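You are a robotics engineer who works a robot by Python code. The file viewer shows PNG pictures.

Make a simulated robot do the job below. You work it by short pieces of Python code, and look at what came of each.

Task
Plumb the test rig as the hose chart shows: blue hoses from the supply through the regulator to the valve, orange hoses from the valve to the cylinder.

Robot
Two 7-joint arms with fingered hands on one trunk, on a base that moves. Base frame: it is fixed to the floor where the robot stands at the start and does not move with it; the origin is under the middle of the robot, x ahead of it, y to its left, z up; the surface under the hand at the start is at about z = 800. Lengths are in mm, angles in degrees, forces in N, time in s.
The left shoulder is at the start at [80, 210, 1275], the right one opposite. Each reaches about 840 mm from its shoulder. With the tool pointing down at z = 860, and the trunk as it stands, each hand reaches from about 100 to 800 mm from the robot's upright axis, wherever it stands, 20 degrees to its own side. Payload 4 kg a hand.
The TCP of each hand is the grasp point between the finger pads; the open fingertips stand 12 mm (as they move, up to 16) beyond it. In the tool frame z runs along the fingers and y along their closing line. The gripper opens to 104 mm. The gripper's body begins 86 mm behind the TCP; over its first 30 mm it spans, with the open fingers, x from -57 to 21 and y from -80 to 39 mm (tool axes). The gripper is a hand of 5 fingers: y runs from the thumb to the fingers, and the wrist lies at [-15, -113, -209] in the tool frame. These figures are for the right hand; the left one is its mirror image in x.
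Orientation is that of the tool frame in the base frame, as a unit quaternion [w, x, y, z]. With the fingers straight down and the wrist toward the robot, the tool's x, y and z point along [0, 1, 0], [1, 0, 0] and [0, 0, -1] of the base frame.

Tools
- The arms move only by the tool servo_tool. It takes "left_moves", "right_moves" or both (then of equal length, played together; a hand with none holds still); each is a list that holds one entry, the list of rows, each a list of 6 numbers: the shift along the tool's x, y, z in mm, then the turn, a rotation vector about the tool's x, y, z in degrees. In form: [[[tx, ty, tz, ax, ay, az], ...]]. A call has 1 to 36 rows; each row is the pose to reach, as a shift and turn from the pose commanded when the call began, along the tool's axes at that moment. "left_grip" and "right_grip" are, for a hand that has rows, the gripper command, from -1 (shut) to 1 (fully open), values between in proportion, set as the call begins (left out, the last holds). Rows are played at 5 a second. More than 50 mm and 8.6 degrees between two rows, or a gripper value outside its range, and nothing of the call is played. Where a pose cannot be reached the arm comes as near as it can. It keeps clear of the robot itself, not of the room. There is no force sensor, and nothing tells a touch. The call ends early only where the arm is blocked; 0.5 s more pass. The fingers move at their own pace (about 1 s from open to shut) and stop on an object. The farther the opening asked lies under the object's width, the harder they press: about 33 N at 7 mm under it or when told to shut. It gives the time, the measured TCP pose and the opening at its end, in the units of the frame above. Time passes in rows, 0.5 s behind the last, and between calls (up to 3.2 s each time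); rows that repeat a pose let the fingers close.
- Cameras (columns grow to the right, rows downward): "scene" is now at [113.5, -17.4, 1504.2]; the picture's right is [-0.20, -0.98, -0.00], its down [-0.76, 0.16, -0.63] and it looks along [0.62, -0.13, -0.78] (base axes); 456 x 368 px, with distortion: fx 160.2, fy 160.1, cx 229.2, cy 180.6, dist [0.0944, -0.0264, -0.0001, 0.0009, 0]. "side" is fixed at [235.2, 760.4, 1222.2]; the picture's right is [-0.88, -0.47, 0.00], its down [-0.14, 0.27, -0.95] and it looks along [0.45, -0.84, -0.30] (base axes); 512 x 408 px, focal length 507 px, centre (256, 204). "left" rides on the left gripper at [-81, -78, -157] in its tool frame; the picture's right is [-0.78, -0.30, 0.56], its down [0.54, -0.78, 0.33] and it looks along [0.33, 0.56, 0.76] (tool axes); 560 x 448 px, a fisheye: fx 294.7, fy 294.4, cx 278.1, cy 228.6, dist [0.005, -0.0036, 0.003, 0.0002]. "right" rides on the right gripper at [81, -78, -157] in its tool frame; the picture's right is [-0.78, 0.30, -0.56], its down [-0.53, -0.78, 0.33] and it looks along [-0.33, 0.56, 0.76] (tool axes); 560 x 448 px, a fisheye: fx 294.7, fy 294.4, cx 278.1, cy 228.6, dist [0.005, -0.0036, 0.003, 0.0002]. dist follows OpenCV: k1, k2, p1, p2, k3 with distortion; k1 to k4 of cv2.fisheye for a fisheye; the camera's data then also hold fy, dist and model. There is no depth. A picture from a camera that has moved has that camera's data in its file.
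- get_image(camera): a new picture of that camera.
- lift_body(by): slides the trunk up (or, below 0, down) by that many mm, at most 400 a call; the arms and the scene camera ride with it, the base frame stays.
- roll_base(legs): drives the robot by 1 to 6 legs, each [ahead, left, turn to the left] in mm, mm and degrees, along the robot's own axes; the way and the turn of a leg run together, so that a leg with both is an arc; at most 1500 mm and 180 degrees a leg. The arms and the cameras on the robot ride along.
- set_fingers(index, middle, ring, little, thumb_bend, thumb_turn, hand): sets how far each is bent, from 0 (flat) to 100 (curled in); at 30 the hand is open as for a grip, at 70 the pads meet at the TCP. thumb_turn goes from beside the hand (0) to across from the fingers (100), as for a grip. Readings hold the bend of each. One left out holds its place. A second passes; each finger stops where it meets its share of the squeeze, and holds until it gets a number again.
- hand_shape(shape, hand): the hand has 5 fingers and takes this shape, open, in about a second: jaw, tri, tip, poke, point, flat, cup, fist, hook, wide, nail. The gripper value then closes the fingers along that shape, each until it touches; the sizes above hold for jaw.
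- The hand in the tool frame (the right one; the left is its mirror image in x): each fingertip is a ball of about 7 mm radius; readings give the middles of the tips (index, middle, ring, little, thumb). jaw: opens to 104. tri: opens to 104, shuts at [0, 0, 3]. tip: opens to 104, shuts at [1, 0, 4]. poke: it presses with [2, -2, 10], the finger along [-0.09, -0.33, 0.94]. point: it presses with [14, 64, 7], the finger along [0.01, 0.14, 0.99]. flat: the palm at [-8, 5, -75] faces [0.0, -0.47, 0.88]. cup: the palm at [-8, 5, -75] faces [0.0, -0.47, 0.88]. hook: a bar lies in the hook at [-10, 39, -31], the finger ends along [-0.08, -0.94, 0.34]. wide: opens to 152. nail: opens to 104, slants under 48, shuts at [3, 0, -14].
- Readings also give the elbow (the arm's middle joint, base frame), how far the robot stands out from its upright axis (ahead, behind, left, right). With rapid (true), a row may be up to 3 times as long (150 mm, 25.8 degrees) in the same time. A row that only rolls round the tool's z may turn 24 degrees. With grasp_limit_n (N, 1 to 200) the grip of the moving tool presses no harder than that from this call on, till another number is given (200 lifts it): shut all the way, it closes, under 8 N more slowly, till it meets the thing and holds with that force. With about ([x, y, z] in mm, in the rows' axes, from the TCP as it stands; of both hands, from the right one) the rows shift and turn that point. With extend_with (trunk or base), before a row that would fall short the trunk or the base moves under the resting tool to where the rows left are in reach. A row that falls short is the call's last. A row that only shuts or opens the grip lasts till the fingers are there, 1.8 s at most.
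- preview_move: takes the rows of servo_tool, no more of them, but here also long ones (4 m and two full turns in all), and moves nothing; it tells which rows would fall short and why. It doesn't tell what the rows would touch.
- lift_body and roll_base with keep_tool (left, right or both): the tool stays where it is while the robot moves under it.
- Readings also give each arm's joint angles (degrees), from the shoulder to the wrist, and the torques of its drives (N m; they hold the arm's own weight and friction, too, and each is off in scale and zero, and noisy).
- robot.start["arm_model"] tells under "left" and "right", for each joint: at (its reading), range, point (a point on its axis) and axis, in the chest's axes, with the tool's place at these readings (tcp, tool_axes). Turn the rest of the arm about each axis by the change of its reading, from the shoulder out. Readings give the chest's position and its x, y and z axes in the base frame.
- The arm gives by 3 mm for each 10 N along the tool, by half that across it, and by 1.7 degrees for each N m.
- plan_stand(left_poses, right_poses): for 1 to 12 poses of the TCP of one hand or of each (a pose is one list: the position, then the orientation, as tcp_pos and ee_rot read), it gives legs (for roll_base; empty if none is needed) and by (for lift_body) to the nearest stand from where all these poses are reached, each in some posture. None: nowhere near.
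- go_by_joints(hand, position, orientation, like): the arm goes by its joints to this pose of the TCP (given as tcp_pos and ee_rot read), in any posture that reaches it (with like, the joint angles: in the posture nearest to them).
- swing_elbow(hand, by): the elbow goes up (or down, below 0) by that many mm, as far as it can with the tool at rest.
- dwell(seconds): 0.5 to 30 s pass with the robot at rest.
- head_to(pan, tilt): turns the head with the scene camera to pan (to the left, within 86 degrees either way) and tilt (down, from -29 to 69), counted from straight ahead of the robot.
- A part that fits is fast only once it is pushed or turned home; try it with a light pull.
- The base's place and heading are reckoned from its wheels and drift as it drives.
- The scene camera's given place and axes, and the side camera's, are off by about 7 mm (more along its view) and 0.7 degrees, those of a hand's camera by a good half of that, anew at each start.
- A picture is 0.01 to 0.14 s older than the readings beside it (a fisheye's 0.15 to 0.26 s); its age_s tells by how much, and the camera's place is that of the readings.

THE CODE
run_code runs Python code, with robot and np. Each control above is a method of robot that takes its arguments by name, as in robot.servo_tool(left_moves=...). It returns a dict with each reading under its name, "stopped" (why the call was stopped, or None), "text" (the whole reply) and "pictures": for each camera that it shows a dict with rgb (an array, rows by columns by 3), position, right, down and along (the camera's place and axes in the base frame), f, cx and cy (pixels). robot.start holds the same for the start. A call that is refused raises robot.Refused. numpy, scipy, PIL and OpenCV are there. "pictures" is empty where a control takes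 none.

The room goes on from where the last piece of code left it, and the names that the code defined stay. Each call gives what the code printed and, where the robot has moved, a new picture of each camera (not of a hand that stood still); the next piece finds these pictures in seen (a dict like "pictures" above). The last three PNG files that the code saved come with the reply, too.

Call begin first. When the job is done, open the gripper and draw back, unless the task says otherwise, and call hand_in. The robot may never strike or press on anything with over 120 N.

Request:
begin()

```text
The code runs in /workdir/runs/start0.
clock: 0.0
left_tcp_pos: [582.4, 122.0, 1117.5]
left_ee_rot: [-0.001, 0.707, 0.707, -0.001]
left_opening: 103.7
left_shape: jaw
left_bend: [30.0, 30.0, 30.0, 30.0, 30.0, 97.0]
left_fingertips: [[-5.9, 57.7, 2.9], [10.6, 60.1, 4.0], [28.1, 59.9, 0.0], [43.1, 57.1, -18.4], [-0.8, -58.2, 2.2]]
left_joint angles: [-7.5, 52.6, -4.4, 90.1, -3.4, -106.2, 9.3]
left_joint torques: [0.43, 11.79, -0.29, 4.91, -0.14, 0.88, -0.01]
left_elbow: [305.6, 183.2, 1076.8]
right_tcp_pos: [407.7, -369.7, 1068.1]
right_ee_rot: [-0.001, 0.707, 0.707, 0.0]
right_opening: 103.6
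right_shape: jaw
right_bend: [30.0, 30.0, 30.0, 30.0, 30.0, 97.0]
right_fingertips: [[6.4, 57.4, 2.8], [-10.8, 59.2, 3.5], [-27.3, 59.2, 0.5], [-43.0, 57.7, -18.6], [0.0, -59.1, 1.8]]
right_joint angles: [53.7, 32.7, -16.6, 118.4, 33.2, -113.5, -13.7]
right_joint torques: [-0.13, 9.51, -0.25, 2.79, 0.23, 0.71, 0.07]
right_elbow: [162.5, -332.6, 1014.3]
trunk travel left (down, up): [-650.0, 190.0]
robot x, y, heading: [1.1, 2.4, 0.1]
stands out: [658.0, 270.0, 281.0, 432.0]
chest position: [3.0, 0.0, 1274.7]
chest axes: [[1.0, 0.0, -0.0025], [0.0, 1.0, 0.0008], [0.0025, -0.0008, 1.0]]
head pan, tilt: [-11.5, 50.9]
at 0 s; pictures: scene, right, left, side
```

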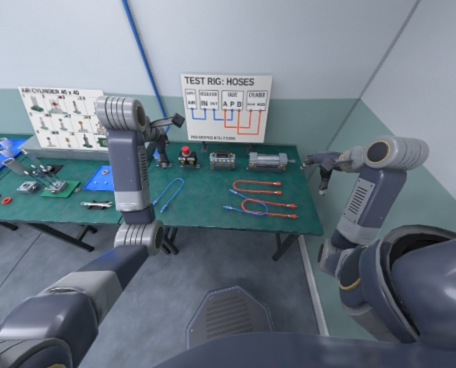

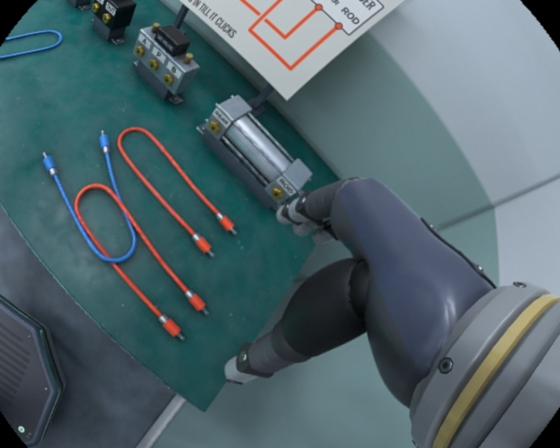

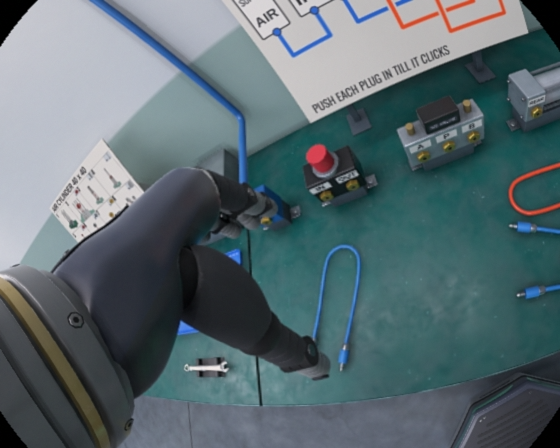

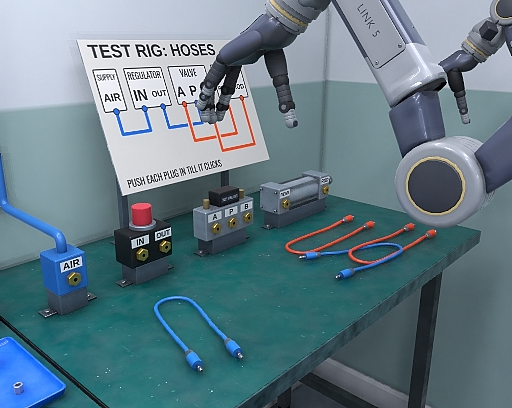

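```python
import numpy as np, cv2
from PIL import Image
print(robot.start.keys())
P=robot.start['pictures']
for k,v in P.items():
    print(k,{a:(b if a!='rgb' else b.shape) for a,b in v.items()})
def up(pic,name,box=None,s=3):
    im=Image.fromarray(pic['rgb'] if isinstance(pic,dict) else pic)
    if box: im=im.crop(box)
    im=im.resize((im.width*s,im.height*s),Image.LANCZOS); im.save(name)
up(P['scene'],'a.png',(130,60,330,240),6)
up(P['side'],'b.png',None,3)
print(robot.start['arm_model'])
```

```text
dict_keys(['stopped', 'text', 'clock', 'left_tcp_pos', 'left_ee_rot', 'left_opening', 'left_shape', 'left_bend', 'left_fingertips', 'left_joint angles', 'left_joint torques', 'left_elbow', 'right_tcp_pos', 'right_ee_rot', 'right_opening', 'right_shape', 'right_bend', 'right_fingertips', 'right_joint angles', 'right_joint torques', 'right_elbow', 'trunk travel left (down, up)', 'robot x, y, heading', 'stands out', 'chest position', 'chest axes', 'head pan, tilt', 'pictures', 'arm_model'])
scene {'position': array([ 113.5,  -17.4, 1504.2]), 'right': array([-2.000e-01, -9.798e-01, -3.000e-04]), 'down': array([-0.7624,  0.1558, -0.6281]), 'along': array([ 0.6154, -0.1254, -0.7781]), 'f': 160.2, 'cx': 229.2, 'cy': 180.6, 'fy': 160.1, 'dist': array([ 0.0944, -0.0264, -0.0001,  0.0009,  0.    ]), 'model': 'radial', 'age_s': 0.02, 'rgb': (368, 456, 3)}
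right {'position': array([ 329.6, -287.4, 1223.8]), 'right': array([ 0.2982, -0.7764,  0.5553]), 'down': array([-0.7776, -0.5349, -0.3303]), 'along': array([ 0.5535, -0.3333, -0.7633]), 'f': 294.7, 'cx': 278.1, 'cy': 228.6, 'fy': 294.4, 'dist': array([ 0.005 , -0.0036,  0.003 ,  0.0002]), 'model': 'fisheye', 'age_s': 0.18, 'rgb': (448, 560, 3)}
left {'position': array([ 504. ,   41.5, 1274.7]), 'right': array([-0.2959, -0.7758, -0.5573]), 'down': array([-0.7777,  0.5344, -0.331 ]), 'along': array([ 0.5547,  0.3354, -0.7615]), 'f': 294.7, 'cx': 278.1, 'cy': 228.6, 'fy': 294.4, 'dist': array([ 0.005 , -0.0036,  0.003 ,  0.0002]), 'model': 'fisheye', 'age_s': 0.179, 'rgb': (448, 560, 3)}
side {'position': array([ 235.2,  760.4, 1222.2]), 'right': array([-0.8828, -0.4697,  0.    ]), 'down': array([-0.1425,  0.2679, -0.9529]), 'along': array([ 0.4475, -0.8412, -0.3034]), 'f': 506.8, 'cx': 256.0, 'cy': 204.0, 'age_s': 0.037, 'rgb': (408, 512, 3)}
{'left': {'at': [-7.46, 52.62, -4.41, 90.14, -3.42, -106.16, 9.27], 'range': [[-107.0, 107.0], [-66.0, 124.0], [-147.0, 147.0], [2.0, 147.0], [-164.0, 164.0], [-115.0, 115.0], [-172.0, 172.0]], 'point': [[76.6, 211.1, 70.1], [76.8, 211.0, 0.1], [147.8, 201.7, -54.3], [301.8, 183.0, -197.3], [342.3, 170.3, -108.9], [461.9, 138.8, 53.4], [504.2, 138.8, -2.3]], 'axis': [[-0.0025, 0.0008, 1.0], [-0.1299, -0.9915, 0.0004], [-0.7894, 0.1037, 0.6051], [-0.1757, -0.9826, -0.0608], [-0.5863, 0.154, -0.7953], [-0.1282, -0.987, -0.0967], [-0.605, 0.0006, 0.7962]], 'slides': [False, False, False, False, False, False, False], 'tcp': [576.2, 123.7, -155.4], 'tool_axes': [[0.0, 1.0, -0.0008], [1.0, 0.0, 0.004], [0.004, -0.0008, -1.0]]}, 'right': {'at': [53.68, 32.67, -16.58, 118.36, 33.2, -113.5, -13.7], 'range': [[-107.0, 107.0], [-66.0, 124.0], [-147.0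, 147.0], [2.0, 147.0], [-164.0, 164.0], [-115.0, 115.0], [-172.0, 172.0]], 'point': [[76.6, -208.9, 70.5], [76.8, -209.0, 0.5], [105.7, -248.2, -75.2], [159.2, -330.0, -262.1], [191.8, -338.6, -170.1], [287.5, -382.6, 4.7], [329.8, -382.7, -51.1]], 'axis': [[0.0025, -0.0008, -1.0], [-0.8057, -0.5924, -0.0016], [0.3219, -0.4355, -0.8407], [-0.6303, -0.7611, 0.153], [0.4689, -0.2161, 0.8564], [-0.1885, -0.9718, -0.142], [0.6044, -0.0008, -0.7967]], 'slides': [False, False, False, False, False, False, False], 'tcp': [401.6, -367.9, -204.2], 'tool_axes': [[-0.0002, 1.0, -0.0012], [1.0, 0.0002, 0.0032], [0.0032, -0.0012, -1.0]]}}
at 0 s; pictures: a.png, b.png
```

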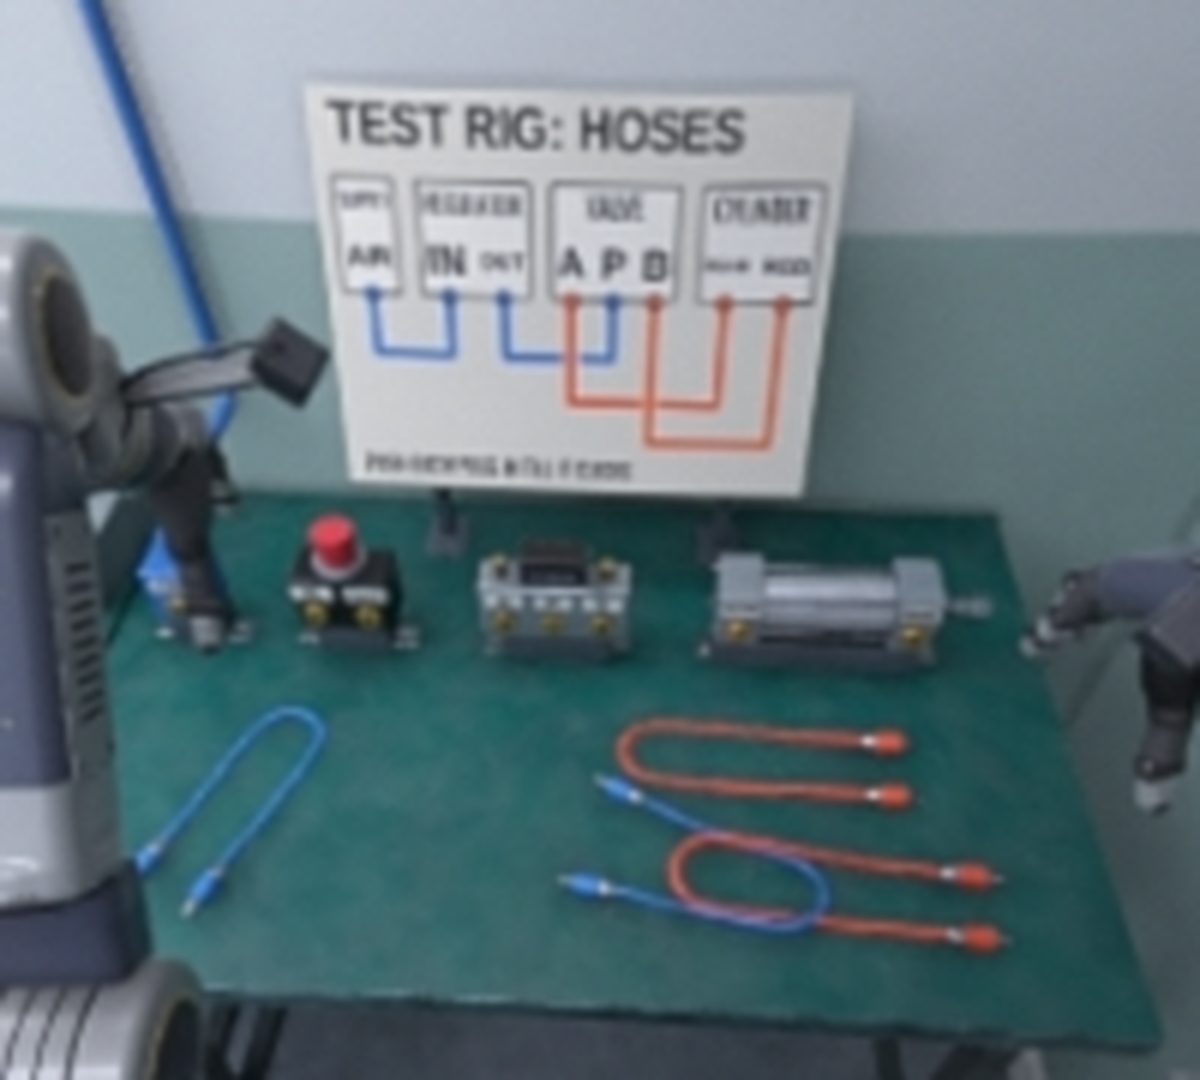

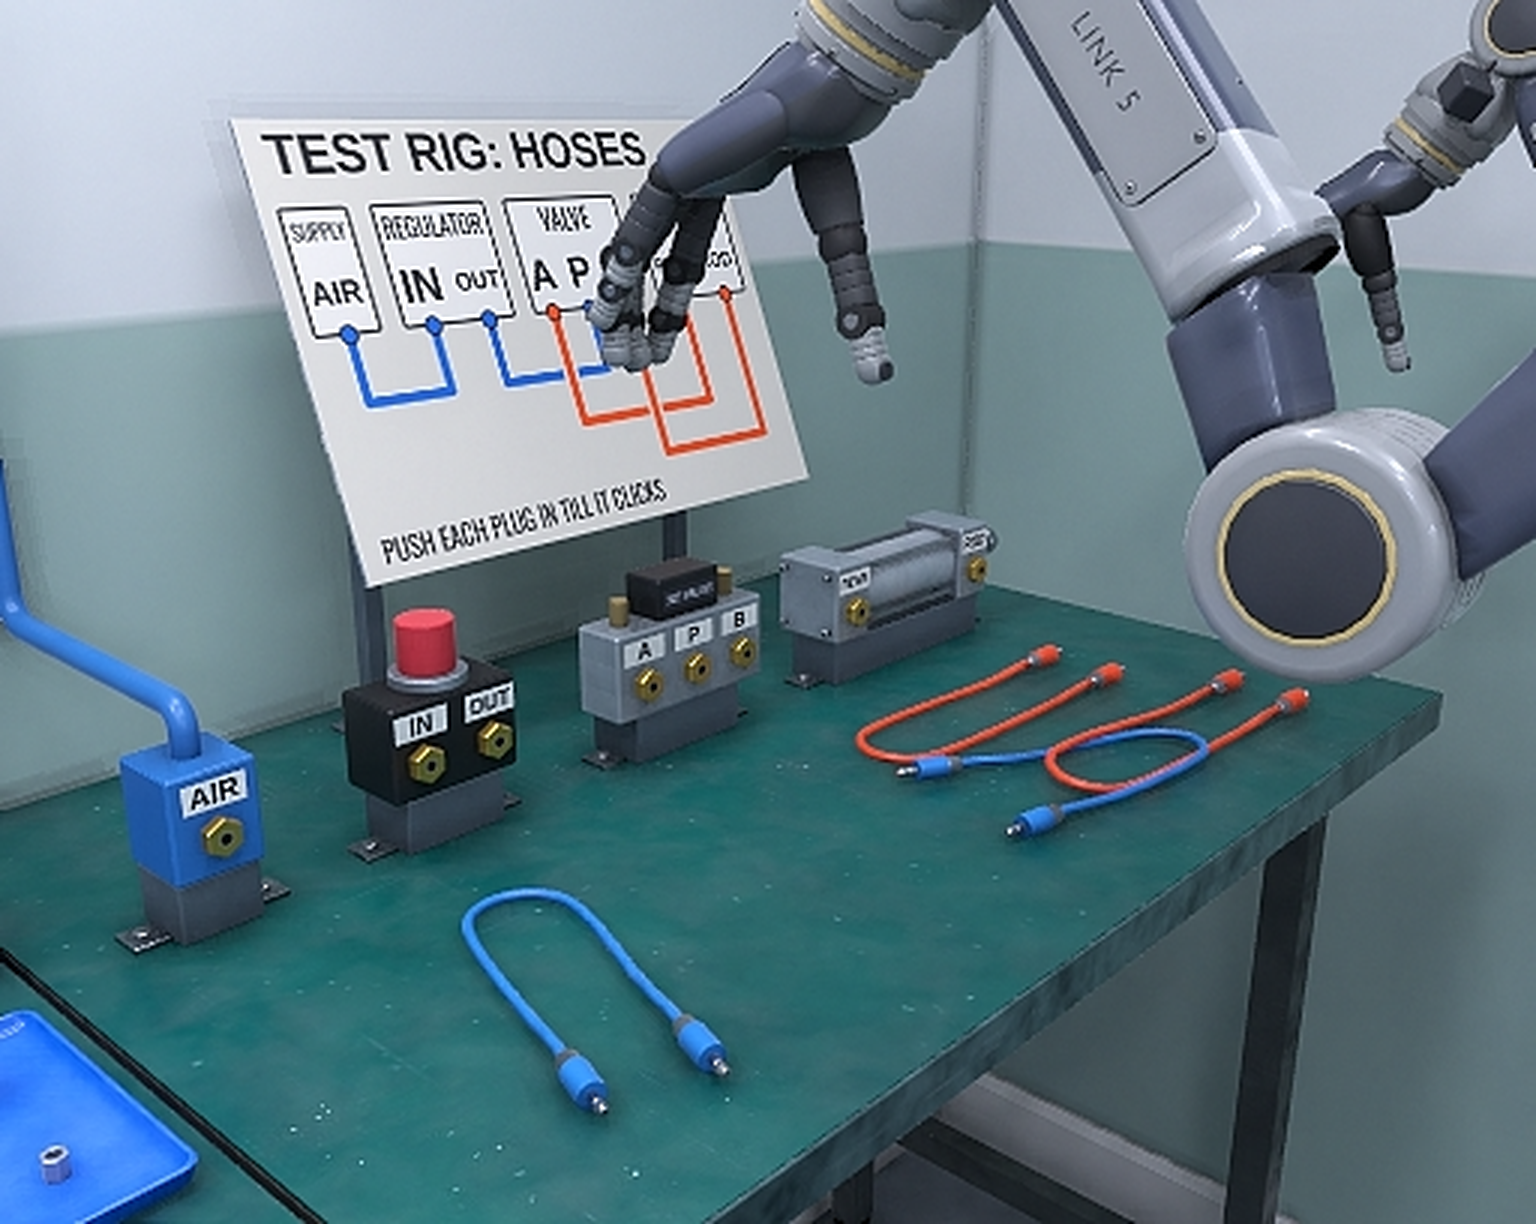

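```python
from scipy.spatial.transform import Rotation as Rot
def camR(p): 
    M=np.stack([p['right'],p['down'],p['along']],1).astype(float)
    U,S,Vt=np.linalg.svd(M); return U@Vt
def KK(p): return np.array([[p['f'],0,p['cx']],[0,p.get('fy',p['f']),p['cy']],[0,0,1.]])
def raycam(p,u,v):
    pt=np.array([[[u,v]]],float)
    m=p.get('model')
    if m=='fisheye':
        x=(u-p['cx'])/p['f']; y=(v-p['cy'])/p['fy']; td=np.hypot(x,y); t=td; k=p['dist']
        for i in range(20): t=td/(1+k[0]*t**2+k[1]*t**4+k[2]*t**6+k[3]*t**8)
        s=np.sin(t)/max(td,1e-9); d=np.array([x*s,y*s,np.cos(t)])
    elif m=='radial':
        n=cv2.undistortPointsIter(pt,KK(p),np.array(p['dist'],float),None,None,(3,100,1e-9))[0,0]; d=np.array([n[0],n[1],1])
    else: d=np.array([(u-p['cx'])/p['f'],(v-p['cy'])/p['f'],1])
    return d/np.linalg.norm(d)
def ray(p,u,v): return np.array(p['position'],float), camR(p)@raycam(p,u,v)
def projcam(p,c):
    m=p.get('model')
    if m=='fisheye':
        r=np.hypot(c[0],c[1]); t=np.arctan2(r,c[2]); k=p['dist']; td=t*(1+k[0]*t**2+k[1]*t**4+k[2]*t**6+k[3]*t**8)
        return np.array([p['cx']+p['f']*td*c[0]/max(r,1e-9),p['cy']+p['fy']*td*c[1]/max(r,1e-9)])
    if m=='radial':
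        return cv2.projectPoints(np.array([c],float),np.zeros(3),np.zeros(3),KK(p),np.array(p['dist'],float))[0][0,0]
    return np.array([p['cx']+p['f']*c[0]/c[2],p['cy']+p['f']*c[1]/c[2]])
def proj(p,X): return projcam(p,camR(p).T@(np.array(X,float)-p['position']))
def onz(p,u,v,z):
    o,d=ray(p,u,v); return o+d*(z-o[2])/d[2]
def tri(obs):
    A=np.zeros((3,3)); b=np.zeros(3); rs=[ray(*o) for o in obs]
    for o,d in rs:
        M=np.eye(3)-np.outer(d,d); A+=M; b+=M@o
    X=np.linalg.solve(A,b)
    return X,[round(float(np.linalg.norm(np.cross(X-o,d))),1) for o,d in rs]
def grid(pic,name,box,s=6,step=10,marks=None):
    from PIL import ImageDraw
    im=Image.fromarray(pic['rgb']).crop(box); im=im.resize((im.width*s,im.height*s),Image.BICUBIC)
    d=ImageDraw.Draw(im)
    for x in range((box[0]//step+1)*step,box[2],step):
        X=(x-box[0]+.5)*s; d.line([X,0,X,8],fill=(255,255,0)); d.text((X+2,8),str(x),fill=(255,255,0))
    for y in range((box[1]//step+1)*step,box[3],step):
        Y=(y-box[1]+.5)*s; d.line([0,Y,8,Y],fill=(255,255,0)); d.text((10,Y-5),str(y),fill=(255,255,0))
    if marks is not None:
        for m in marks:
            X=(m[0]-box[0]+.5)*s; Y=(m[1]-box[1]+.5)*s
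            d.line([X-5,Y,X+5,Y],fill=(255,0,255)); d.line([X,Y-5,X,Y+5],fill=(255,0,255))
    im.save(name)
np.set_printoptions(precision=1,suppress=True)
S0=P
grid(P['left'],'a.png',(240,60,560,400),4,20)
grid(P['right'],'b.png',(20,0,360,360),4,20)
# rough
for n,o in {'AIR':[(P['side'],74.5,279),(P['left'],266,220)],
 'IN':[(P['side'],143,255),(P['left'],326,195),(P['scene'],182.5,162)],
 'OUT':[(P['side'],165.5,246),(P['left'],352,184),(P['scene'],191.3,162.5)],
 'A':[(P['side'],217,228),(P['left'],423,156),(P['right'],140,50)],
 'P':[(P['side'],232.5,222),(P['left'],448,146),(P['right'],154,65)],
 'B':[(P['side'],248,217),(P['left'],473,137),(P['right'],169,79)],
 'REAR':[(P['side'],285.5,204),(P['left'],536,111),(P['right'],215,127)],
 'ROD':[(P['side'],326,190),(P['right'],278,192)],
 'b1':[(P['side'],233,347),(P['left'],344,356)]}.items(): print(n,tri(o))
```

```text
AIR (array([841.4, 242.7, 858.6]), [0.7, 0.7])
IN (array([809.4, 113.5, 858.2]), [0.2, 2.7, 2.8])
OUT (array([796. ,  64.7, 859.7]), [1.0, 2.1, 2.3])
A (array([758.1, -57. , 860.5]), [2.8, 3.0, 5.6])
P (array([ 747.4, -102.1,  859.6]), [4.3, 2.8, 7.0])
B (array([ 734.8, -146. ,  860.4]), [3.3, 2.2, 5.3])
REAR (array([ 703.2, -271. ,  860.3]), [2.9, 4.4, 6.9])
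ROD (array([ 659.3, -421.2,  862. ]), [2.8, 2.8])
b1 (array([558. , 219.6, 806.5]), [2.0, 2.0])
at 0 s; pictures: a.png, b.png
```

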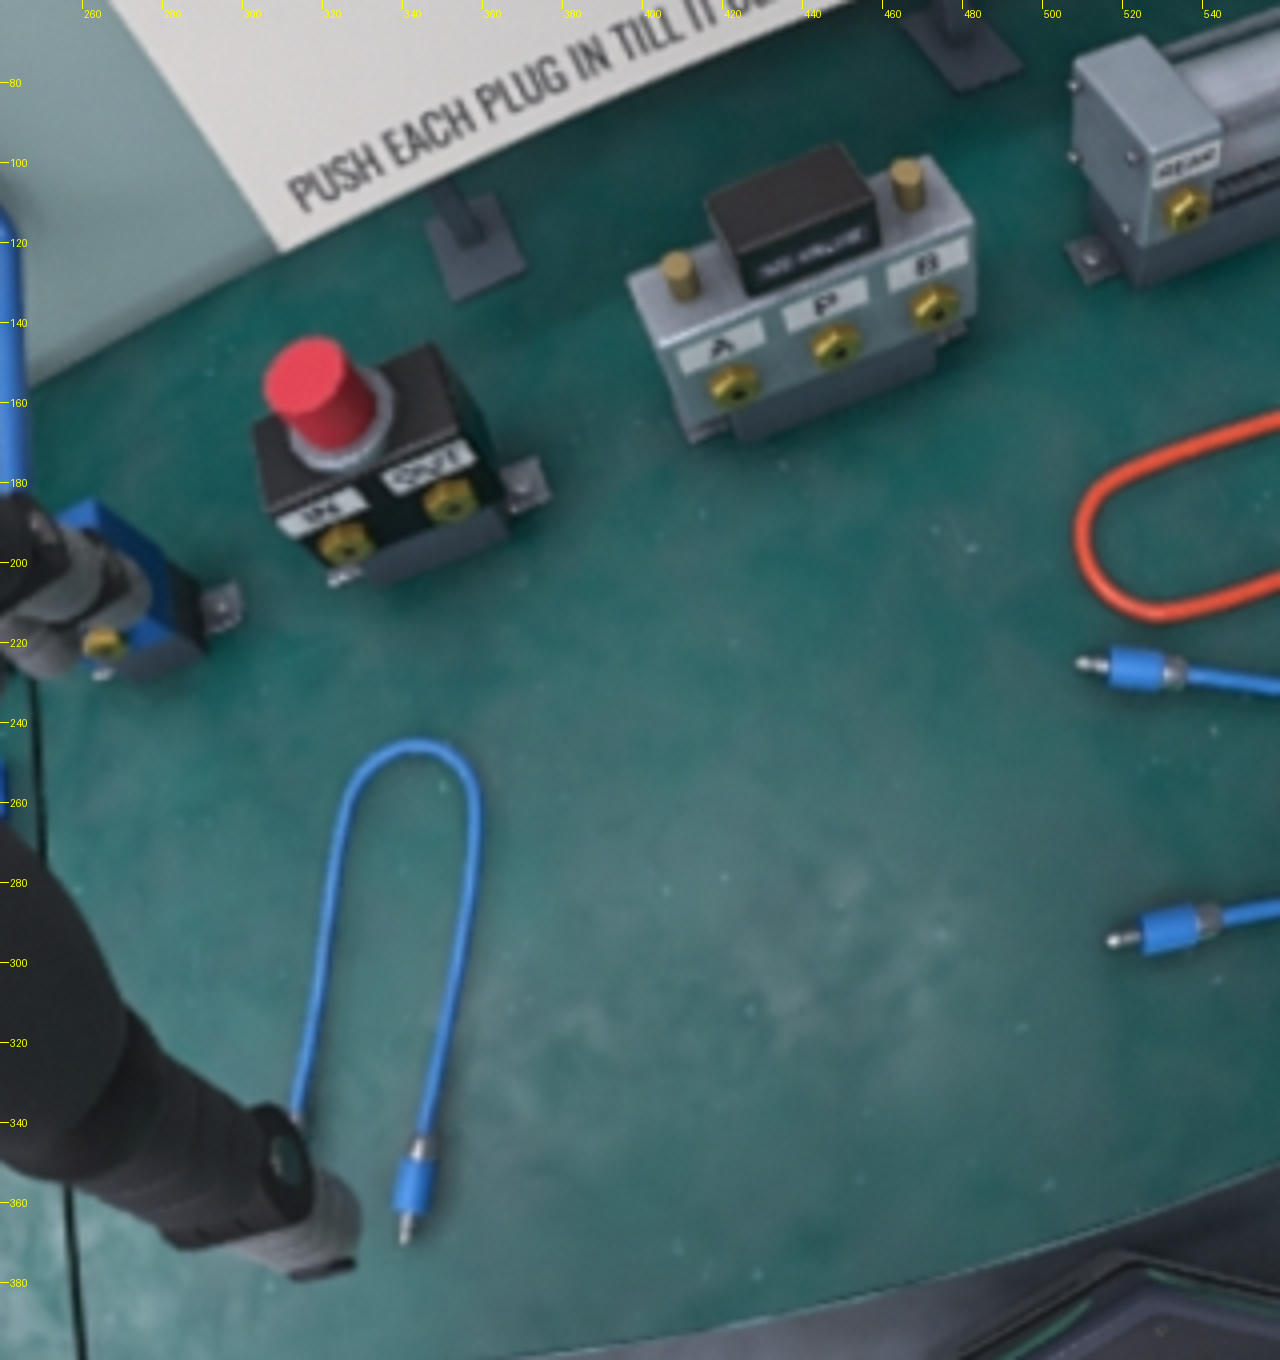

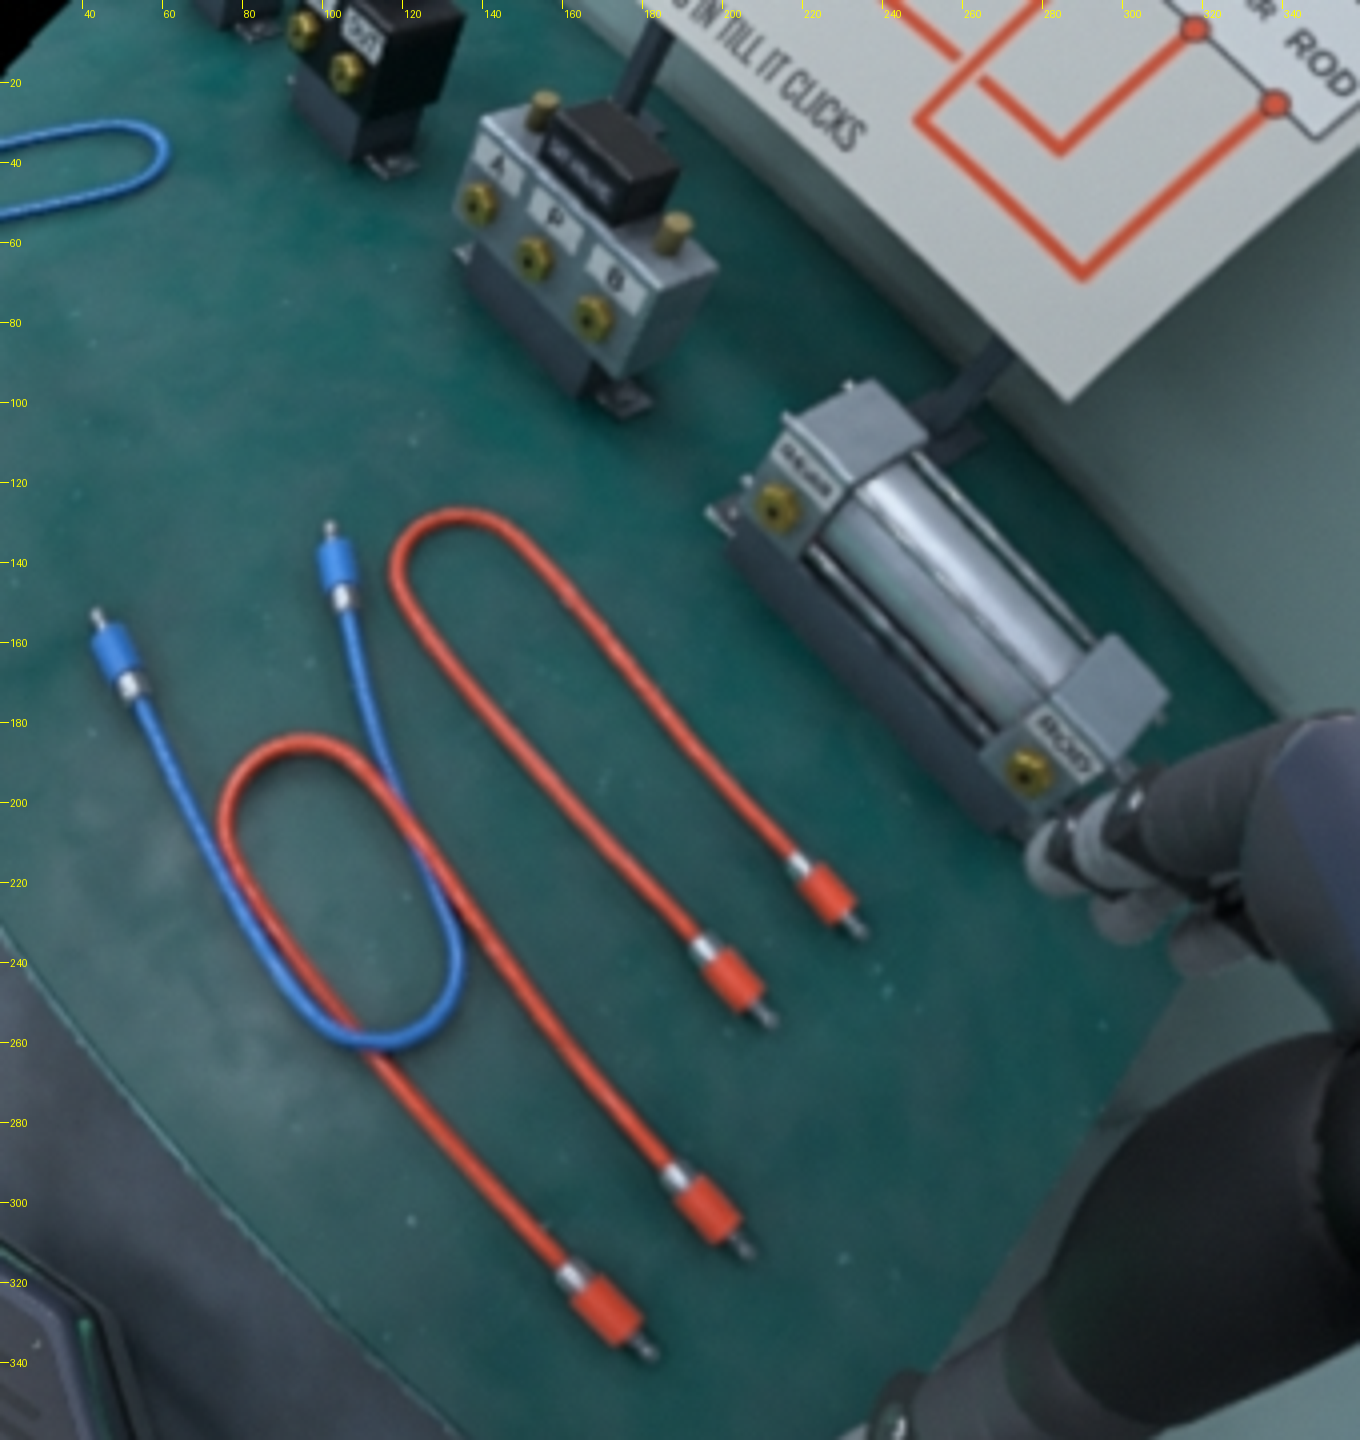

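```python
TH=np.radians(-15.3)
def uv(X): 
    X=np.array(X,float); return np.array([X[0]*np.cos(TH)+X[1]*np.sin(TH),-X[0]*np.sin(TH)+X[1]*np.cos(TH),X[2]])
def xy(U):
    U=np.array(U,float); return np.array([U[0]*np.cos(TH)-U[1]*np.sin(TH),U[0]*np.sin(TH)+U[1]*np.cos(TH),U[2]])
print('table corner',uv(onz(P['right'],206,411,800)),uv(onz(P['side'],480.5,231,800)),uv(onz(P['left'],260,405,800)),uv(onz(P['left'],246,157,800)),uv(onz(P['scene'],296.5,146,800)))
print('chart BL',[ (uv(a),b) for a,b in [tri([(P['left'],309,122),(P['side'],123,195.5)])]])
print('chart BR',[ (uv(a),b) for a,b in [tri([(P['right'],286.5,99.5),(P['side'],269.5,159)])]])
print('chart TL',[ (uv(a),b) for a,b in [tri([(P['scene'],181,74),(P['side'],77,40)])]])
print('knob',[ (uv(a),b) for a,b in [tri([(P['left'],316,153),(P['side'],141,205.5)])]])
def hl(p,pts,z=804):
    X=np.array([onz(p,a,b,z) for a,b in pts]); print(uv(X[0]),uv(X[-1]),np.linalg.norm(np.diff(X,axis=0),axis=1).sum())
r=lambda L:[(20+a/4,b/4) for a,b in L]
hl(P['right'],r([(865,935),(790,855),(690,750),(570,600),(510,530),(460,513),(410,535),(397,575),(440,655),(560,795),(695,935),(775,1025)]))
hl(P['right'],r([(750,1255),(670,1168),(550,1025),(430,850),(370,770),(305,740),(245,765),(223,825),(265,920),(370,1055),(562,1265),(655,1358)]))
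hl(P['right'],r([(330,520),(345,610),(370,720),(420,850),(457,960),(435,1022),(375,1042),(300,1000),(215,860),(140,700),(95,608)]))
hl(P['side'],[(a/3,b/3) for a,b in [(603,1110),(560,1050),(495,980),(468,925),(490,900),(535,892),(580,910),(630,970),(680,1018),(725,1072)]])
# wall right
print('floor-wall',uv(onz(P['scene'],322,330,0)),uv(onz(P['scene'],303,250,0)), 'base front',onz(P['scene'],225,288,250))
AM=robot.start['arm_model']
def fk(h,q):
    m=AM[h]; R=np.eye(3); t=np.zeros(3); pts=[]; axs=[]
    for i in range(7):
        a=np.array(m['axis'][i]); a=a/np.linalg.norm(a); p=np.array(m['point'][i])
        pts.append(R@p+t); axs.append(R@a)
        Ri=Rot.from_rotvec(a*np.radians(q[i]-m['at'][i])).as_matrix()
        t=R@(p-Ri@p)+t; R=R@Ri
    return R@np.array(m['tcp'])+t, R@np.array(m['tool_axes']).T, np.array(pts), np.array(axs)
print(fk('left',AM['left']['at'])[:2])
r0=robot.head_to(pan=-60,tilt=45)
im=robot.get_image(camera='scene'); print(im.keys()); up(im['pictures']['scene'],'a.png',None,2); SR=im['pictures']['scene']
r0=robot.head_to(pan=-11.5,tilt=50)
```

```text
table corner [ 406.8 -375.3  800. ] [ 408.  -379.1  800. ] [397.  543.2 800. ] [996.5 546.1 800. ] [1007.2 -378.3  800. ]
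chart BL [(array([843.4, 297. , 944.8]), [0.5, 0.5])]
chart BR [(array([ 840.4, -120.7,  943.7]), [5.5, 5.5])]
chart TL [(array([ 961.2,  293.4, 1221.7]), [5.8, 5.8])]
knob [(array([779.1, 299.7, 938.6]), [2.0, 2.0])]
[ 661.3 -235.9  804. ] [ 601.3 -233.8  804. ] 553.3114012367654
[ 524.9 -284.8  804. ] [ 470.7 -281.6  804. ] 559.9764655845229
[604.8  49.9 804. ] [500.9  73.7 804. ] 458.1962204361394
[477.7 424.2 804. ] [458.2 366.4 804. ] 456.2063490046135
floor-wall [  97.6 -601.6    0. ] [ 590.3 -600.1    0. ] base front [247.2 -16.6 250. ]
(array([ 576.2,  123.7, -155.4]), array([[ 0.,  1.,  0.],
       [ 1.,  0., -0.],
       [-0.,  0., -1.]]))
dict_keys(['stopped', 'text', 'taken', 'pictures'])
at 3 s; pictures: scene, side, a.png
```

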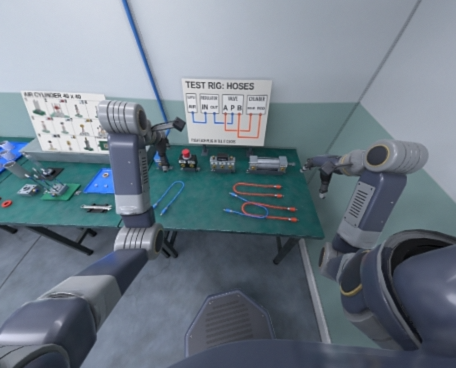

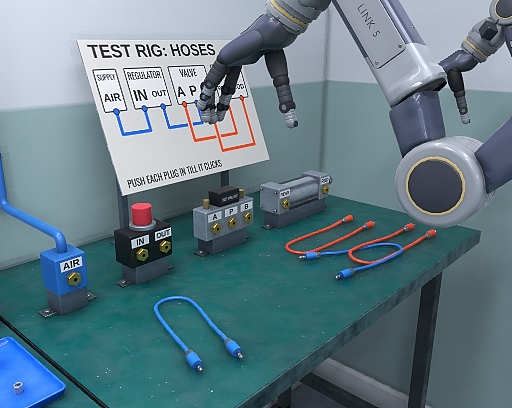

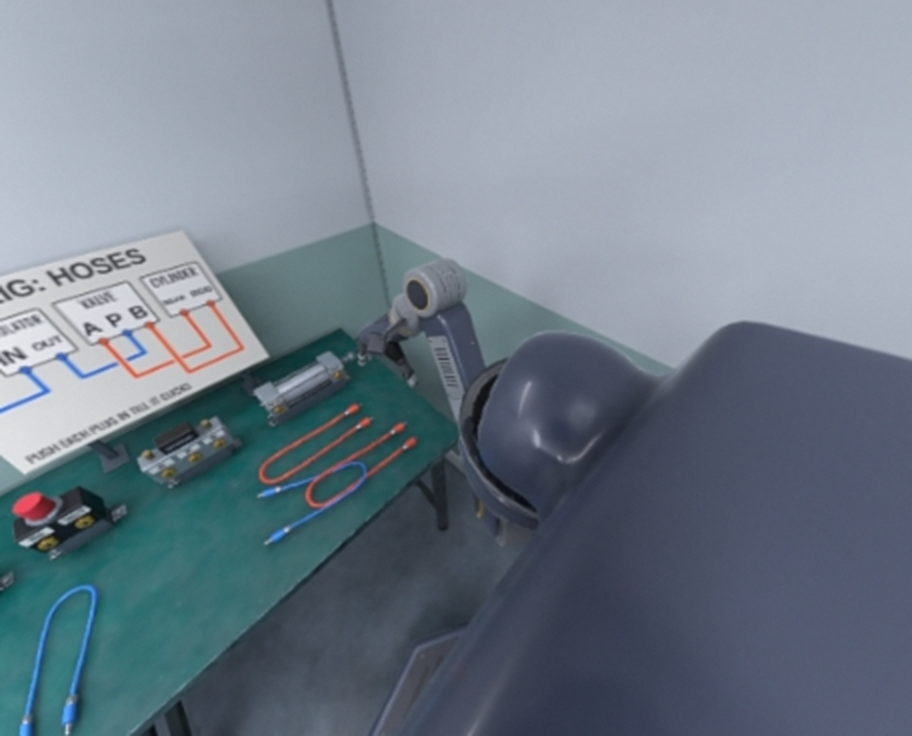

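```python
from scipy.optimize import least_squares
def q2R(q): return Rot.from_quat([q[1],q[2],q[3],q[0]]).as_matrix()
def R2q(R): q=Rot.from_matrix(R).as_quat(); return [float(q[3]),float(q[0]),float(q[1]),float(q[2])]
def Rz(a): return Rot.from_euler('z',a,degrees=True).as_matrix()
HD=-15.3
def graspR(h,head,tilt=0,roll=0):
    # head: heading of the plug's stem in the rig frame; tilt: fingers lean toward the stem; roll: about plug axis (wrist goes down for +)
    a=np.radians(head+HD); d=np.array([np.cos(a),np.sin(a),0]); t=np.radians(tilt)
    z=d*np.sin(t)+np.array([0,0,-1])*np.cos(t); f=d*np.cos(t)+np.array([0,0,1])*np.sin(t)
    x=f if h=='right' else -f
    R=np.stack([x,np.cross(z,x),z],1)
    s=-1 if h=='right' else 1
    return Rot.from_rotvec(d*np.radians(roll)*s).as_matrix()@R
def ik(h,pos,R,base,chz,q0):
    Rb=Rz(base[2]); p=Rb.T@(np.array(pos)-[base[0],base[1],0])-[3,0,chz]; Rt=Rb.T@R
    rg=np.array(AM[h]['range']); q=np.array(q0,float)
    for it in range(120):
        t,Rf,pts,ax=fk(h,q)
        e=np.r_[(p-t)/200,Rot.from_matrix(Rt@Rf.T).as_rotvec()]
        J=np.vstack([np.cross(ax,t-pts).T/200,ax.T])
        Jp=J.T@np.linalg.inv(J@J.T+1e-3*np.eye(6))
        n=(q-rg.mean(1))/((rg[:,1]-rg[:,0])/2)
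        dq=Jp@e+(np.eye(7)-Jp@J)@(-0.15*n**5)*(it<100)
        dq=np.degrees(dq); m=np.abs(dq).max()
        if m>12: dq*=12/m
        q=np.clip(q+dq,rg[:,0],rg[:,1])
    t,Rf,pts,ax=fk(h,q)
    err=np.linalg.norm(p-t)+200*np.linalg.norm(Rot.from_matrix(Rt@Rf.T).as_rotvec())
    return q,err,min((q-rg[:,0]).min(),(rg[:,1]-q).min()),uv(Rb@(pts[3]+[3,0,chz])+[base[0],base[1],0])
print(graspR('right',0,0,20))
def test(h,U,head,base,chz,tilt=10,roll=0):
    b=xy([base[0],base[1],0]); q,e,m,el=ik(h,xy(U),graspR(h,head,tilt,roll),[b[0],b[1],base[2]+HD],chz,AM[h]['at'])
    print(h,U,head,'q',q.round(0),'err %.1f margin %.0f'%(e,m),'elbow',el.round(0))
for base,chz in [((0,0,15.3),1275),((100,150,0),1275),((100,150,0),1150)]:
    print(base,chz)
    test('right',[480,370,812],195,base,chz);test('left',[480,370,812],195,base,chz)
    for h in ['left','right']:
        for v in [456,272,99,-232]: test(h,[735,v,862],0,base,chz)
    test('right',[600,30,812],80,base,chz);test('left',[600,-220,812],-90,base,chz);test('left',[470,-260,812],-90,base,chz)
```

```text
[[ 1.  -0.2 -0.1]
 [-0.3 -0.9 -0.3]
 [ 0.   0.3 -0.9]]
(0, 0, 15.3) 1275
right [480, 370, 812] 195 q [-39.  84. -23.   2.  79. -55. -95.] err 421.6 margin 0 elbow [ 310.   57. 1225.]
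left [480, 370, 812] 195 q [  13.   69.   -7.    2.   41.  -82. -112.] err 99.4 margin 0 elbow [ 259.  358. 1148.]
left [735, 456, 862] 0 q [ -8.  94.  -7.   2. -41. -46. 113.] err 519.0 margin 0 elbow [ 319.  267. 1275.]
left [735, 272, 862] 0 q [-23.  91.  -6.   2. -38. -59. 122.] err 435.6 margin 0 elbow [ 319.  186. 1262.]
left [735, 99, 862] 0 q [-38.  99.  -7.   2. -36. -62. 135.] err 587.9 margin 0 elbow [ 298.  110. 1305.]
left [735, -232, 862] 0 q [-61. 115.  -7.   2. -29. -65. 152.] err 865.5 margin 0 elbow [ 220.   26. 1382.]
right [735, 456, 862] 0 q [-53. 120. -20.   2. -12. -64. 154.] err 990.9 margin 0 elbow [ 239.   68. 1407.]
right [735, 272, 862] 0 q [-42. 109. -19.   2. -14. -70. 148.] err 746.6 margin 0 elbow [ 296.   59. 1355.]
right [735, 99, 862] 0 q [-28.  96. -18.   2. -17. -72. 140.] err 509.3 margin 0 elbow [ 356.   20. 1288.]
right [735, -232, 862] 0 q [ 10.  64.  -9.  11. -31. -74. 112.] err 0.0 margin 9 elbow [ 392. -159. 1126.]
right [600, 30, 812] 80 q [ 12.  24. -36.  70. -10. -59.  57.] err 0.0 margin 56 elbow [ 243. -185.  996.]
left [600, -220, 812] -90 q [-59.  76. -18.   2. -12. -27.  65.] err 254.9 margin 0 elbow [ 233.   32. 1183.]
left [470, -260, 812] -90 q [-68.  65. -22.   2. -16. -40.  79.] err 26.1 margin 0 elbow [ 188.   20. 1131.]
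(100, 150, 0) 1275
right [480, 370, 812] 195 q [-29.  51. -45.  31.  74. -64. -65.] err 0.0 margin 29 elbow [ 383.   37. 1076.]
left [480, 370, 812] 195 q [  46.   14.  -30.   80.   45. -101.  -84.] err 0.0 margin 14 elbow [213. 409. 980.]
left [735, 456, 862] 0 q [-11.  48.  25.  42. -56. -77.  94.] err 0.0 margin 38 elbow [ 385.  311. 1061.]
left [735, 272, 862] 0 q [-26.  59.  22.  21. -57. -85. 117.] err 0.0 margin 19 elbow [ 399.  246. 1104.]
left [735, 99, 862] 0 q [-36.  89.   1.   2. -37. -77. 145.] err 375.1 margin 0 elbow [ 421.  183. 1253.]
left [735, -232, 862] 0 q [-56. 117.  -2.   2. -28. -70. 164.] err 881.2 margin 0 elbow [ 335.  134. 1396.]
right [735, 456, 862] 0 q [-64. 110. -21.   2.  -9. -71. 150.] err 778.2 margin 0 elbow [ 310.  197. 1363.]
right [735, 272, 862] 0 q [-50.  96. -21.   2. -12. -74. 143.] err 503.4 margin 0 elbow [ 377.  168. 1286.]
right [735, 99, 862] 0 q [-30.  73. -20.   2. -17. -81. 131.] err 88.1 margin 0 elbow [ 428.   74. 1170.]
right [735, -232, 862] 0 q [  9.  47.  -5.  40. -33. -77.  93.] err 0.0 margin 38 elbow [ 385.  -92. 1058.]
right [600, 30, 812] 80 q [ 26.   7. -41.  89.  -5. -57.  31.] err 0.0 margin 58 elbow [192. -80. 976.]
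left [600, -220, 812] -90 q [-66.  82. -20.   2. -23. -32.  93.] err 409.6 margin 0 elbow [ 308.   96. 1214.]
left [470, -260, 812] -90 q [-78.  79. -22.   2. -22. -42. 103.] err 334.7 margin 0 elbow [ 247.   78. 1198.]
(100, 150, 0) 1150
right [480, 370, 812] 195 q [-19.  58. -56.  52.  78. -74. -46.] err 0.0 margin 41 elbow [421.   8. 985.]
left [480, 370, 812] 195 q [ 75.  53. -86.  96.  89. -84. -54.] err 0.0 margin 31 elbow [222. 595. 966.]
left [735, 456, 862] 0 q [-22.  59.  46.  56. -72. -83.  76.] err 0.0 margin 32 elbow [408. 254. 986.]
left [735, 272, 862] 0 q [-37.  67.  49.  40. -83. -91.  99.] err 0.0 margin 24 elbow [ 387.  185. 1023.]
left [735, 99, 862] 0 q [-36.  96.   3.   2. -38. -89. 137.] err 268.7 margin 0 elbow [ 422.  184. 1161.]
left [735, -232, 862] 0 q [-56. 124.  -2.   2. -28. -72. 163.] err 851.4 margin 0 elbow [ 326.  146. 1302.]
right [735, 456, 862] 0 q [-63. 120. -20.   2. -13. -80. 148.] err 743.1 margin 0 elbow [ 306.  178. 1286.]
right [735, 272, 862] 0 q [-48. 104. -18.   2. -16. -85. 138.] err 433.9 margin 0 elbow [ 381.  157. 1206.]
right [735, 99, 862] 0 q [ -31.   70.   13.   24.  -50. -100.  114.] err 0.0 margin 15 elbow [ 413.   87. 1029.]
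right [735, -232, 862] 0 q [  0.  54.  14.  55. -46. -89.  76.] err 0.0 margin 26 elbow [410. -55. 958.]
right [600, 30, 812] 80 q [ 21.  17. -38. 105.   0. -81.  32.] err 0.0 margin 34 elbow [241. -96. 859.]
left [600, -220, 812] -90 q [-61.  82. -16.   2. -18. -51.  79.] err 129.6 margin 0 elbow [ 325.  105. 1092.]
left [470, -260, 812] -90 q [-75.  83. -19.   2. -19. -56.  92.] err 171.6 margin 0 elbow [ 263.   77. 1097.]
at 3 s; pictures: none, as the robot has not moved
```

```python
ST={}
def upd(r):
    for k,v in r.items():
        if k not in('pictures','text','arm_model'): ST[k]=v
    if r.get('stopped'): print('STOPPED:',r['stopped'])
    return r
upd(robot.start)
def pose(h): return np.array(ST[h+'_tcp_pos'],float), q2R(ST[h+'_ee_rot'])
def base_uv():
    b=ST['robot x, y, heading']; U=uv([b[0],b[1],0]); return np.array([U[0],U[1],b[2]-HD])
def drive(u,v,hd,**k):
    b=base_uv(); d=Rz(-b[2])@np.array([u-b[0],v-b[1],0]); legs=[]
    if np.hypot(d[0],d[1])>2: legs.append([float(d[0]),float(d[1]),0])
    if abs(hd-b[2])>0.5: legs.append([0,0,float(hd-b[2])])
    r=upd(robot.roll_base(legs=legs,**k)); print('base',base_uv()); return r
def show(h):
    p,R=pose(h); f=R[:,0]*(1 if h=='right' else -1)
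    print(h,'uv',uv(p),'head %.1f pitch %.1f roll %.1f'%(np.degrees(np.arctan2(f[1],f[0]))-HD,np.degrees(np.arcsin(f[2])),np.degrees(np.arcsin(R[2,1]))),'open',ST[h+'_opening'],'q',np.round(ST[h+'_joint angles']),'elbow',uv(ST[h+'_elbow']).round(0))
def mkrows(p0,R0,wps,mm=30,deg=7):
    rows=[]; pa,Ra=p0,R0
    for pb,Rb in wps:
        rv=Rot.from_matrix(Ra.T@Rb).as_rotvec()
        n=max(1,int(np.ceil(max(np.linalg.norm(pb-pa)/mm,np.degrees(np.linalg.norm(rv))/deg))))
        for i in range(1,n+1):
            rows.append((pa+(pb-pa)*i/n,Ra@Rot.from_rotvec(rv*i/n).as_matrix()))
        pa,Ra=pb,Rb
    return rows
def rel(p0,R0,rows): return [[float(x) for x in np.r_[R0.T@(p-p0),np.degrees(Rot.from_matrix(R0.T@R).as_rotvec())]] for p,R in rows]
CMD={}
def cmd(h): return CMD.get(h) or pose(h)
LAST={}
def go(h,wps,mm=30,deg=7,grip=None,hold=0,quiet=False,**k):
    # wps: list of (U in rig frame, R)
    p0,R0=cmd(h); rows=mkrows(p0,R0,[(xy(U),R) for U,R in wps],mm,deg); rows+= [rows[-1]]*hold
    while rows:
        ch=rows[:36]
        # keep relative turn under 170 deg
        for i,(p,R) in enumerate(ch):
            if np.degrees(Rot.from_matrix(R0.T@R).magnitude())>165: ch=ch[:i]; break
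        rows=rows[len(ch):]
        a={h+'_moves':[rel(p0,R0,ch)]}
        if grip is not None: a[h+'_grip']=grip
        r=upd(robot.servo_tool(**a,**k)); LAST.update(r['pictures'])
        p0,R0=ch[-1]; pm,Rm=pose(h)
        if r['stopped'] or np.linalg.norm(pm-p0)>12:
            print('off by',uv(pm-p0),r['text'][:400]); CMD.pop(h,None); show(h); return r
        CMD[h]=(p0,R0)
    if not quiet: show(h); print('   lag',uv(pm-p0),np.degrees(Rot.from_matrix(Rm@R0.T).as_rotvec()))
    return r
def prev(h,wps):
    p0,R0=cmd(h); rows=mkrows(p0,R0,[(xy(U),R) for U,R in wps],100,20)
    r=robot.preview_move(**{h+'_moves':[rel(p0,R0,rows)]}); print(r['text'][:700])
def pic(c):
    p=robot.get_image(camera=c)['pictures'][c]; LAST[c]=p; return p
r=drive(110,170,0); print(r['text'])
show('left');show('right')
```

```text
base [112.4 171.3  -0.5]
clock: 6.1
left_tcp_pos: [744.5, 96.1, 1117.6]
left_ee_rot: [-0.001, 0.796, 0.605, 0.0]
left_opening: 103.7
left_shape: jaw
left_bend: [30.0, 30.0, 30.0, 30.0, 30.0, 97.0]
left_fingertips: [[-5.9, 57.7, 2.9], [10.6, 60.1, 4.0], [28.1, 59.9, 0.0], [43.1, 57.1, -18.4], [-0.8, -58.2, 2.2]]
left_joint angles: [-7.5, 52.6, -4.4, 90.1, -3.4, -106.2, 9.2]
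left_joint torques: [0.64, 11.38, -0.76, 4.66, -0.13, 0.92, -0.04]
left_elbow: [492.4, 228.3, 1076.7]
right_tcp_pos: [444.8, -331.3, 1068.4]
right_ee_rot: [-0.002, 0.796, 0.605, 0.0]
right_opening: 103.5
right_shape: jaw
right_bend: [30.0, 30.0, 30.0, 30.0, 30.0, 97.0]
right_fingertips: [[6.4, 57.4, 2.8], [-10.8, 59.2, 3.5], [-27.3, 59.2, 0.5], [-43.0, 57.7, -18.6], [0.0, -59.1, 1.8]]
right_joint angles: [53.7, 32.7, -16.6, 118.3, 33.2, -113.6, -13.7]
right_joint torques: [-0.24, 9.42, -0.14, 2.78, 0.21, 0.73, 0.05]
right_elbow: [218.7, -227.7, 1010.5]
trunk travel left (down, up): [-650.0, 190.0]
robot x, y, heading: [153.6, 135.6, -15.8]
stands out: [658.0, 270.0, 281.0, 432.0]
chest position: [154.6, 131.4, 1275.0]
chest axes: [[0.9638, -0.2666, -0.0023], [0.2666, 0.9638, 0.0012], [0.0019, -0.0017, 1.0]]
head pan, tilt: [-11.4, 50.0]
left uv [ 692.8  289.1 1117.6] head -90.2 pitch -0.1 roll -0.1 open 103.7 q [  -8.   53.   -4.   90.   -3. -106.    9.] elbow [ 415.  350. 1077.]
right uv [ 516.5 -202.2 1068.4] head 89.8 pitch 0.1 roll -0.2 open 103.5 q [  54.   33.  -17.  118.   33. -114.  -14.] elbow [ 271. -162. 1010.]
at 6 s; pictures: scene, right, left, side
```

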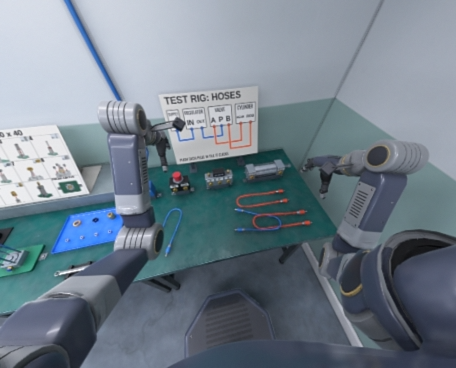

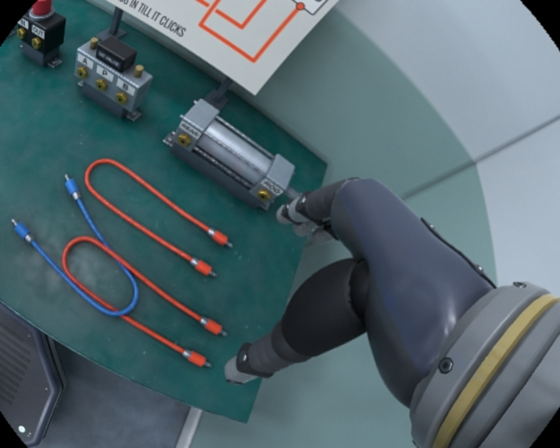

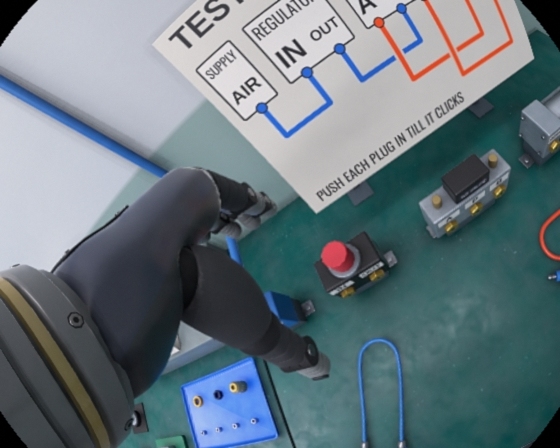

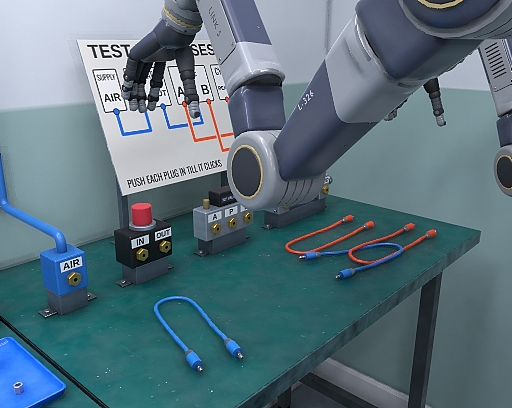

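```python
r=go('left',[([600,330,1050],graspR('left',-90))])
r=upd(robot.lift_body(by=-80)); CMD.clear(); show('left'); show('right')
r=upd(robot.hand_shape(shape='tri',hand='left')); print(ST['left_fingertips'],ST['left_bend'])
for g in [0,-0.3,-0.5,-0.65,-1]:
    r=upd(robot.servo_tool(left_moves=[[[0]*6]*3],left_grip=g)); print(g,ST['left_opening'],ST['left_fingertips'],ST['left_bend'])
    if g==-0.65: up(r['pictures']['side'],'a.png',(100,50,350,300),4); up(r['pictures']['left'],'b.png',None,2)
```

```text
left uv [ 600.8  330.9 1049.1] head -90.2 pitch -0.0 roll 0.0 open 103.7 q [  -3.   30.   -3.  114.   -2. -107.    5.] elbow [ 326.  371. 1005.]
   lag [ 0.8  0.9 -0.9] [ 0.   0.  -0.2]
left uv [599.8 329.6 969.7] head -90.2 pitch -0.1 roll -0.1 open 103.7 q [  -3.   30.   -4.  114.   -2. -107.    6.] elbow [327. 372. 928.]
right uv [ 516.8 -201.7  988.8] head 89.9 pitch 0.1 roll -0.1 open 103.5 q [  54.   33.  -17.  118.   33. -114.  -14.] elbow [ 272. -163.  932.]
[[-9.3, 57.9, 2.7], [8.7, 59.1, 3.8], [24.7, -7.9, -49.5], [37.2, -9.0, -56.1], [-0.8, -58.2, 2.2]] [31.0, 30.0, 92.0, 92.0, 30.0, 97.0]
0 51.2 [[-8.5, 33.5, 4.1], [8.6, 32.9, 3.8], [24.5, -7.5, -54.5], [36.8, -7.9, -61.3], [0.8, -32.6, 3.5]] [50.0, 50.0, 95.0, 96.0, 50.0, 100.0]
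-0.3 36.8 [[-9.3, 24.8, 5.2], [8.6, 25.6, 4.0], [24.5, -7.4, -56.1], [35.8, -9.7, -62.4], [0.1, -25.9, 2.2]] [56.0, 56.0, 95.0, 96.0, 56.0, 100.0]
-0.5 23.6 [[-9.0, 19.8, 4.1], [8.4, 20.3, 4.2], [24.5, -7.4, -56.1], [36.2, -7.8, -61.8], [0.1, -21.1, 3.0]] [60.0, 60.0, 95.0, 96.0, 61.0, 100.0]
-0.65 16.8 [[-9.1, 16.3, 3.4], [8.9, 15.9, 4.2], [24.8, -6.9, -54.6], [36.2, -7.8, -61.8], [0.3, -17.1, 3.4]] [63.0, 63.0, 95.0, 96.0, 64.0, 100.0]
Traceback (most recent call last):
  File "code6", line 7, in <module>
    if g==-0.65: up(r['pictures']['side'],'a.png',(100,50,350,300),4); up(r['pictures']['left'],'b.png',None,2)
                    ~~~~~~~~~~~~~^^^^^^^^
KeyError: 'side'
at 16 s; pictures: scene, right, left, side
```

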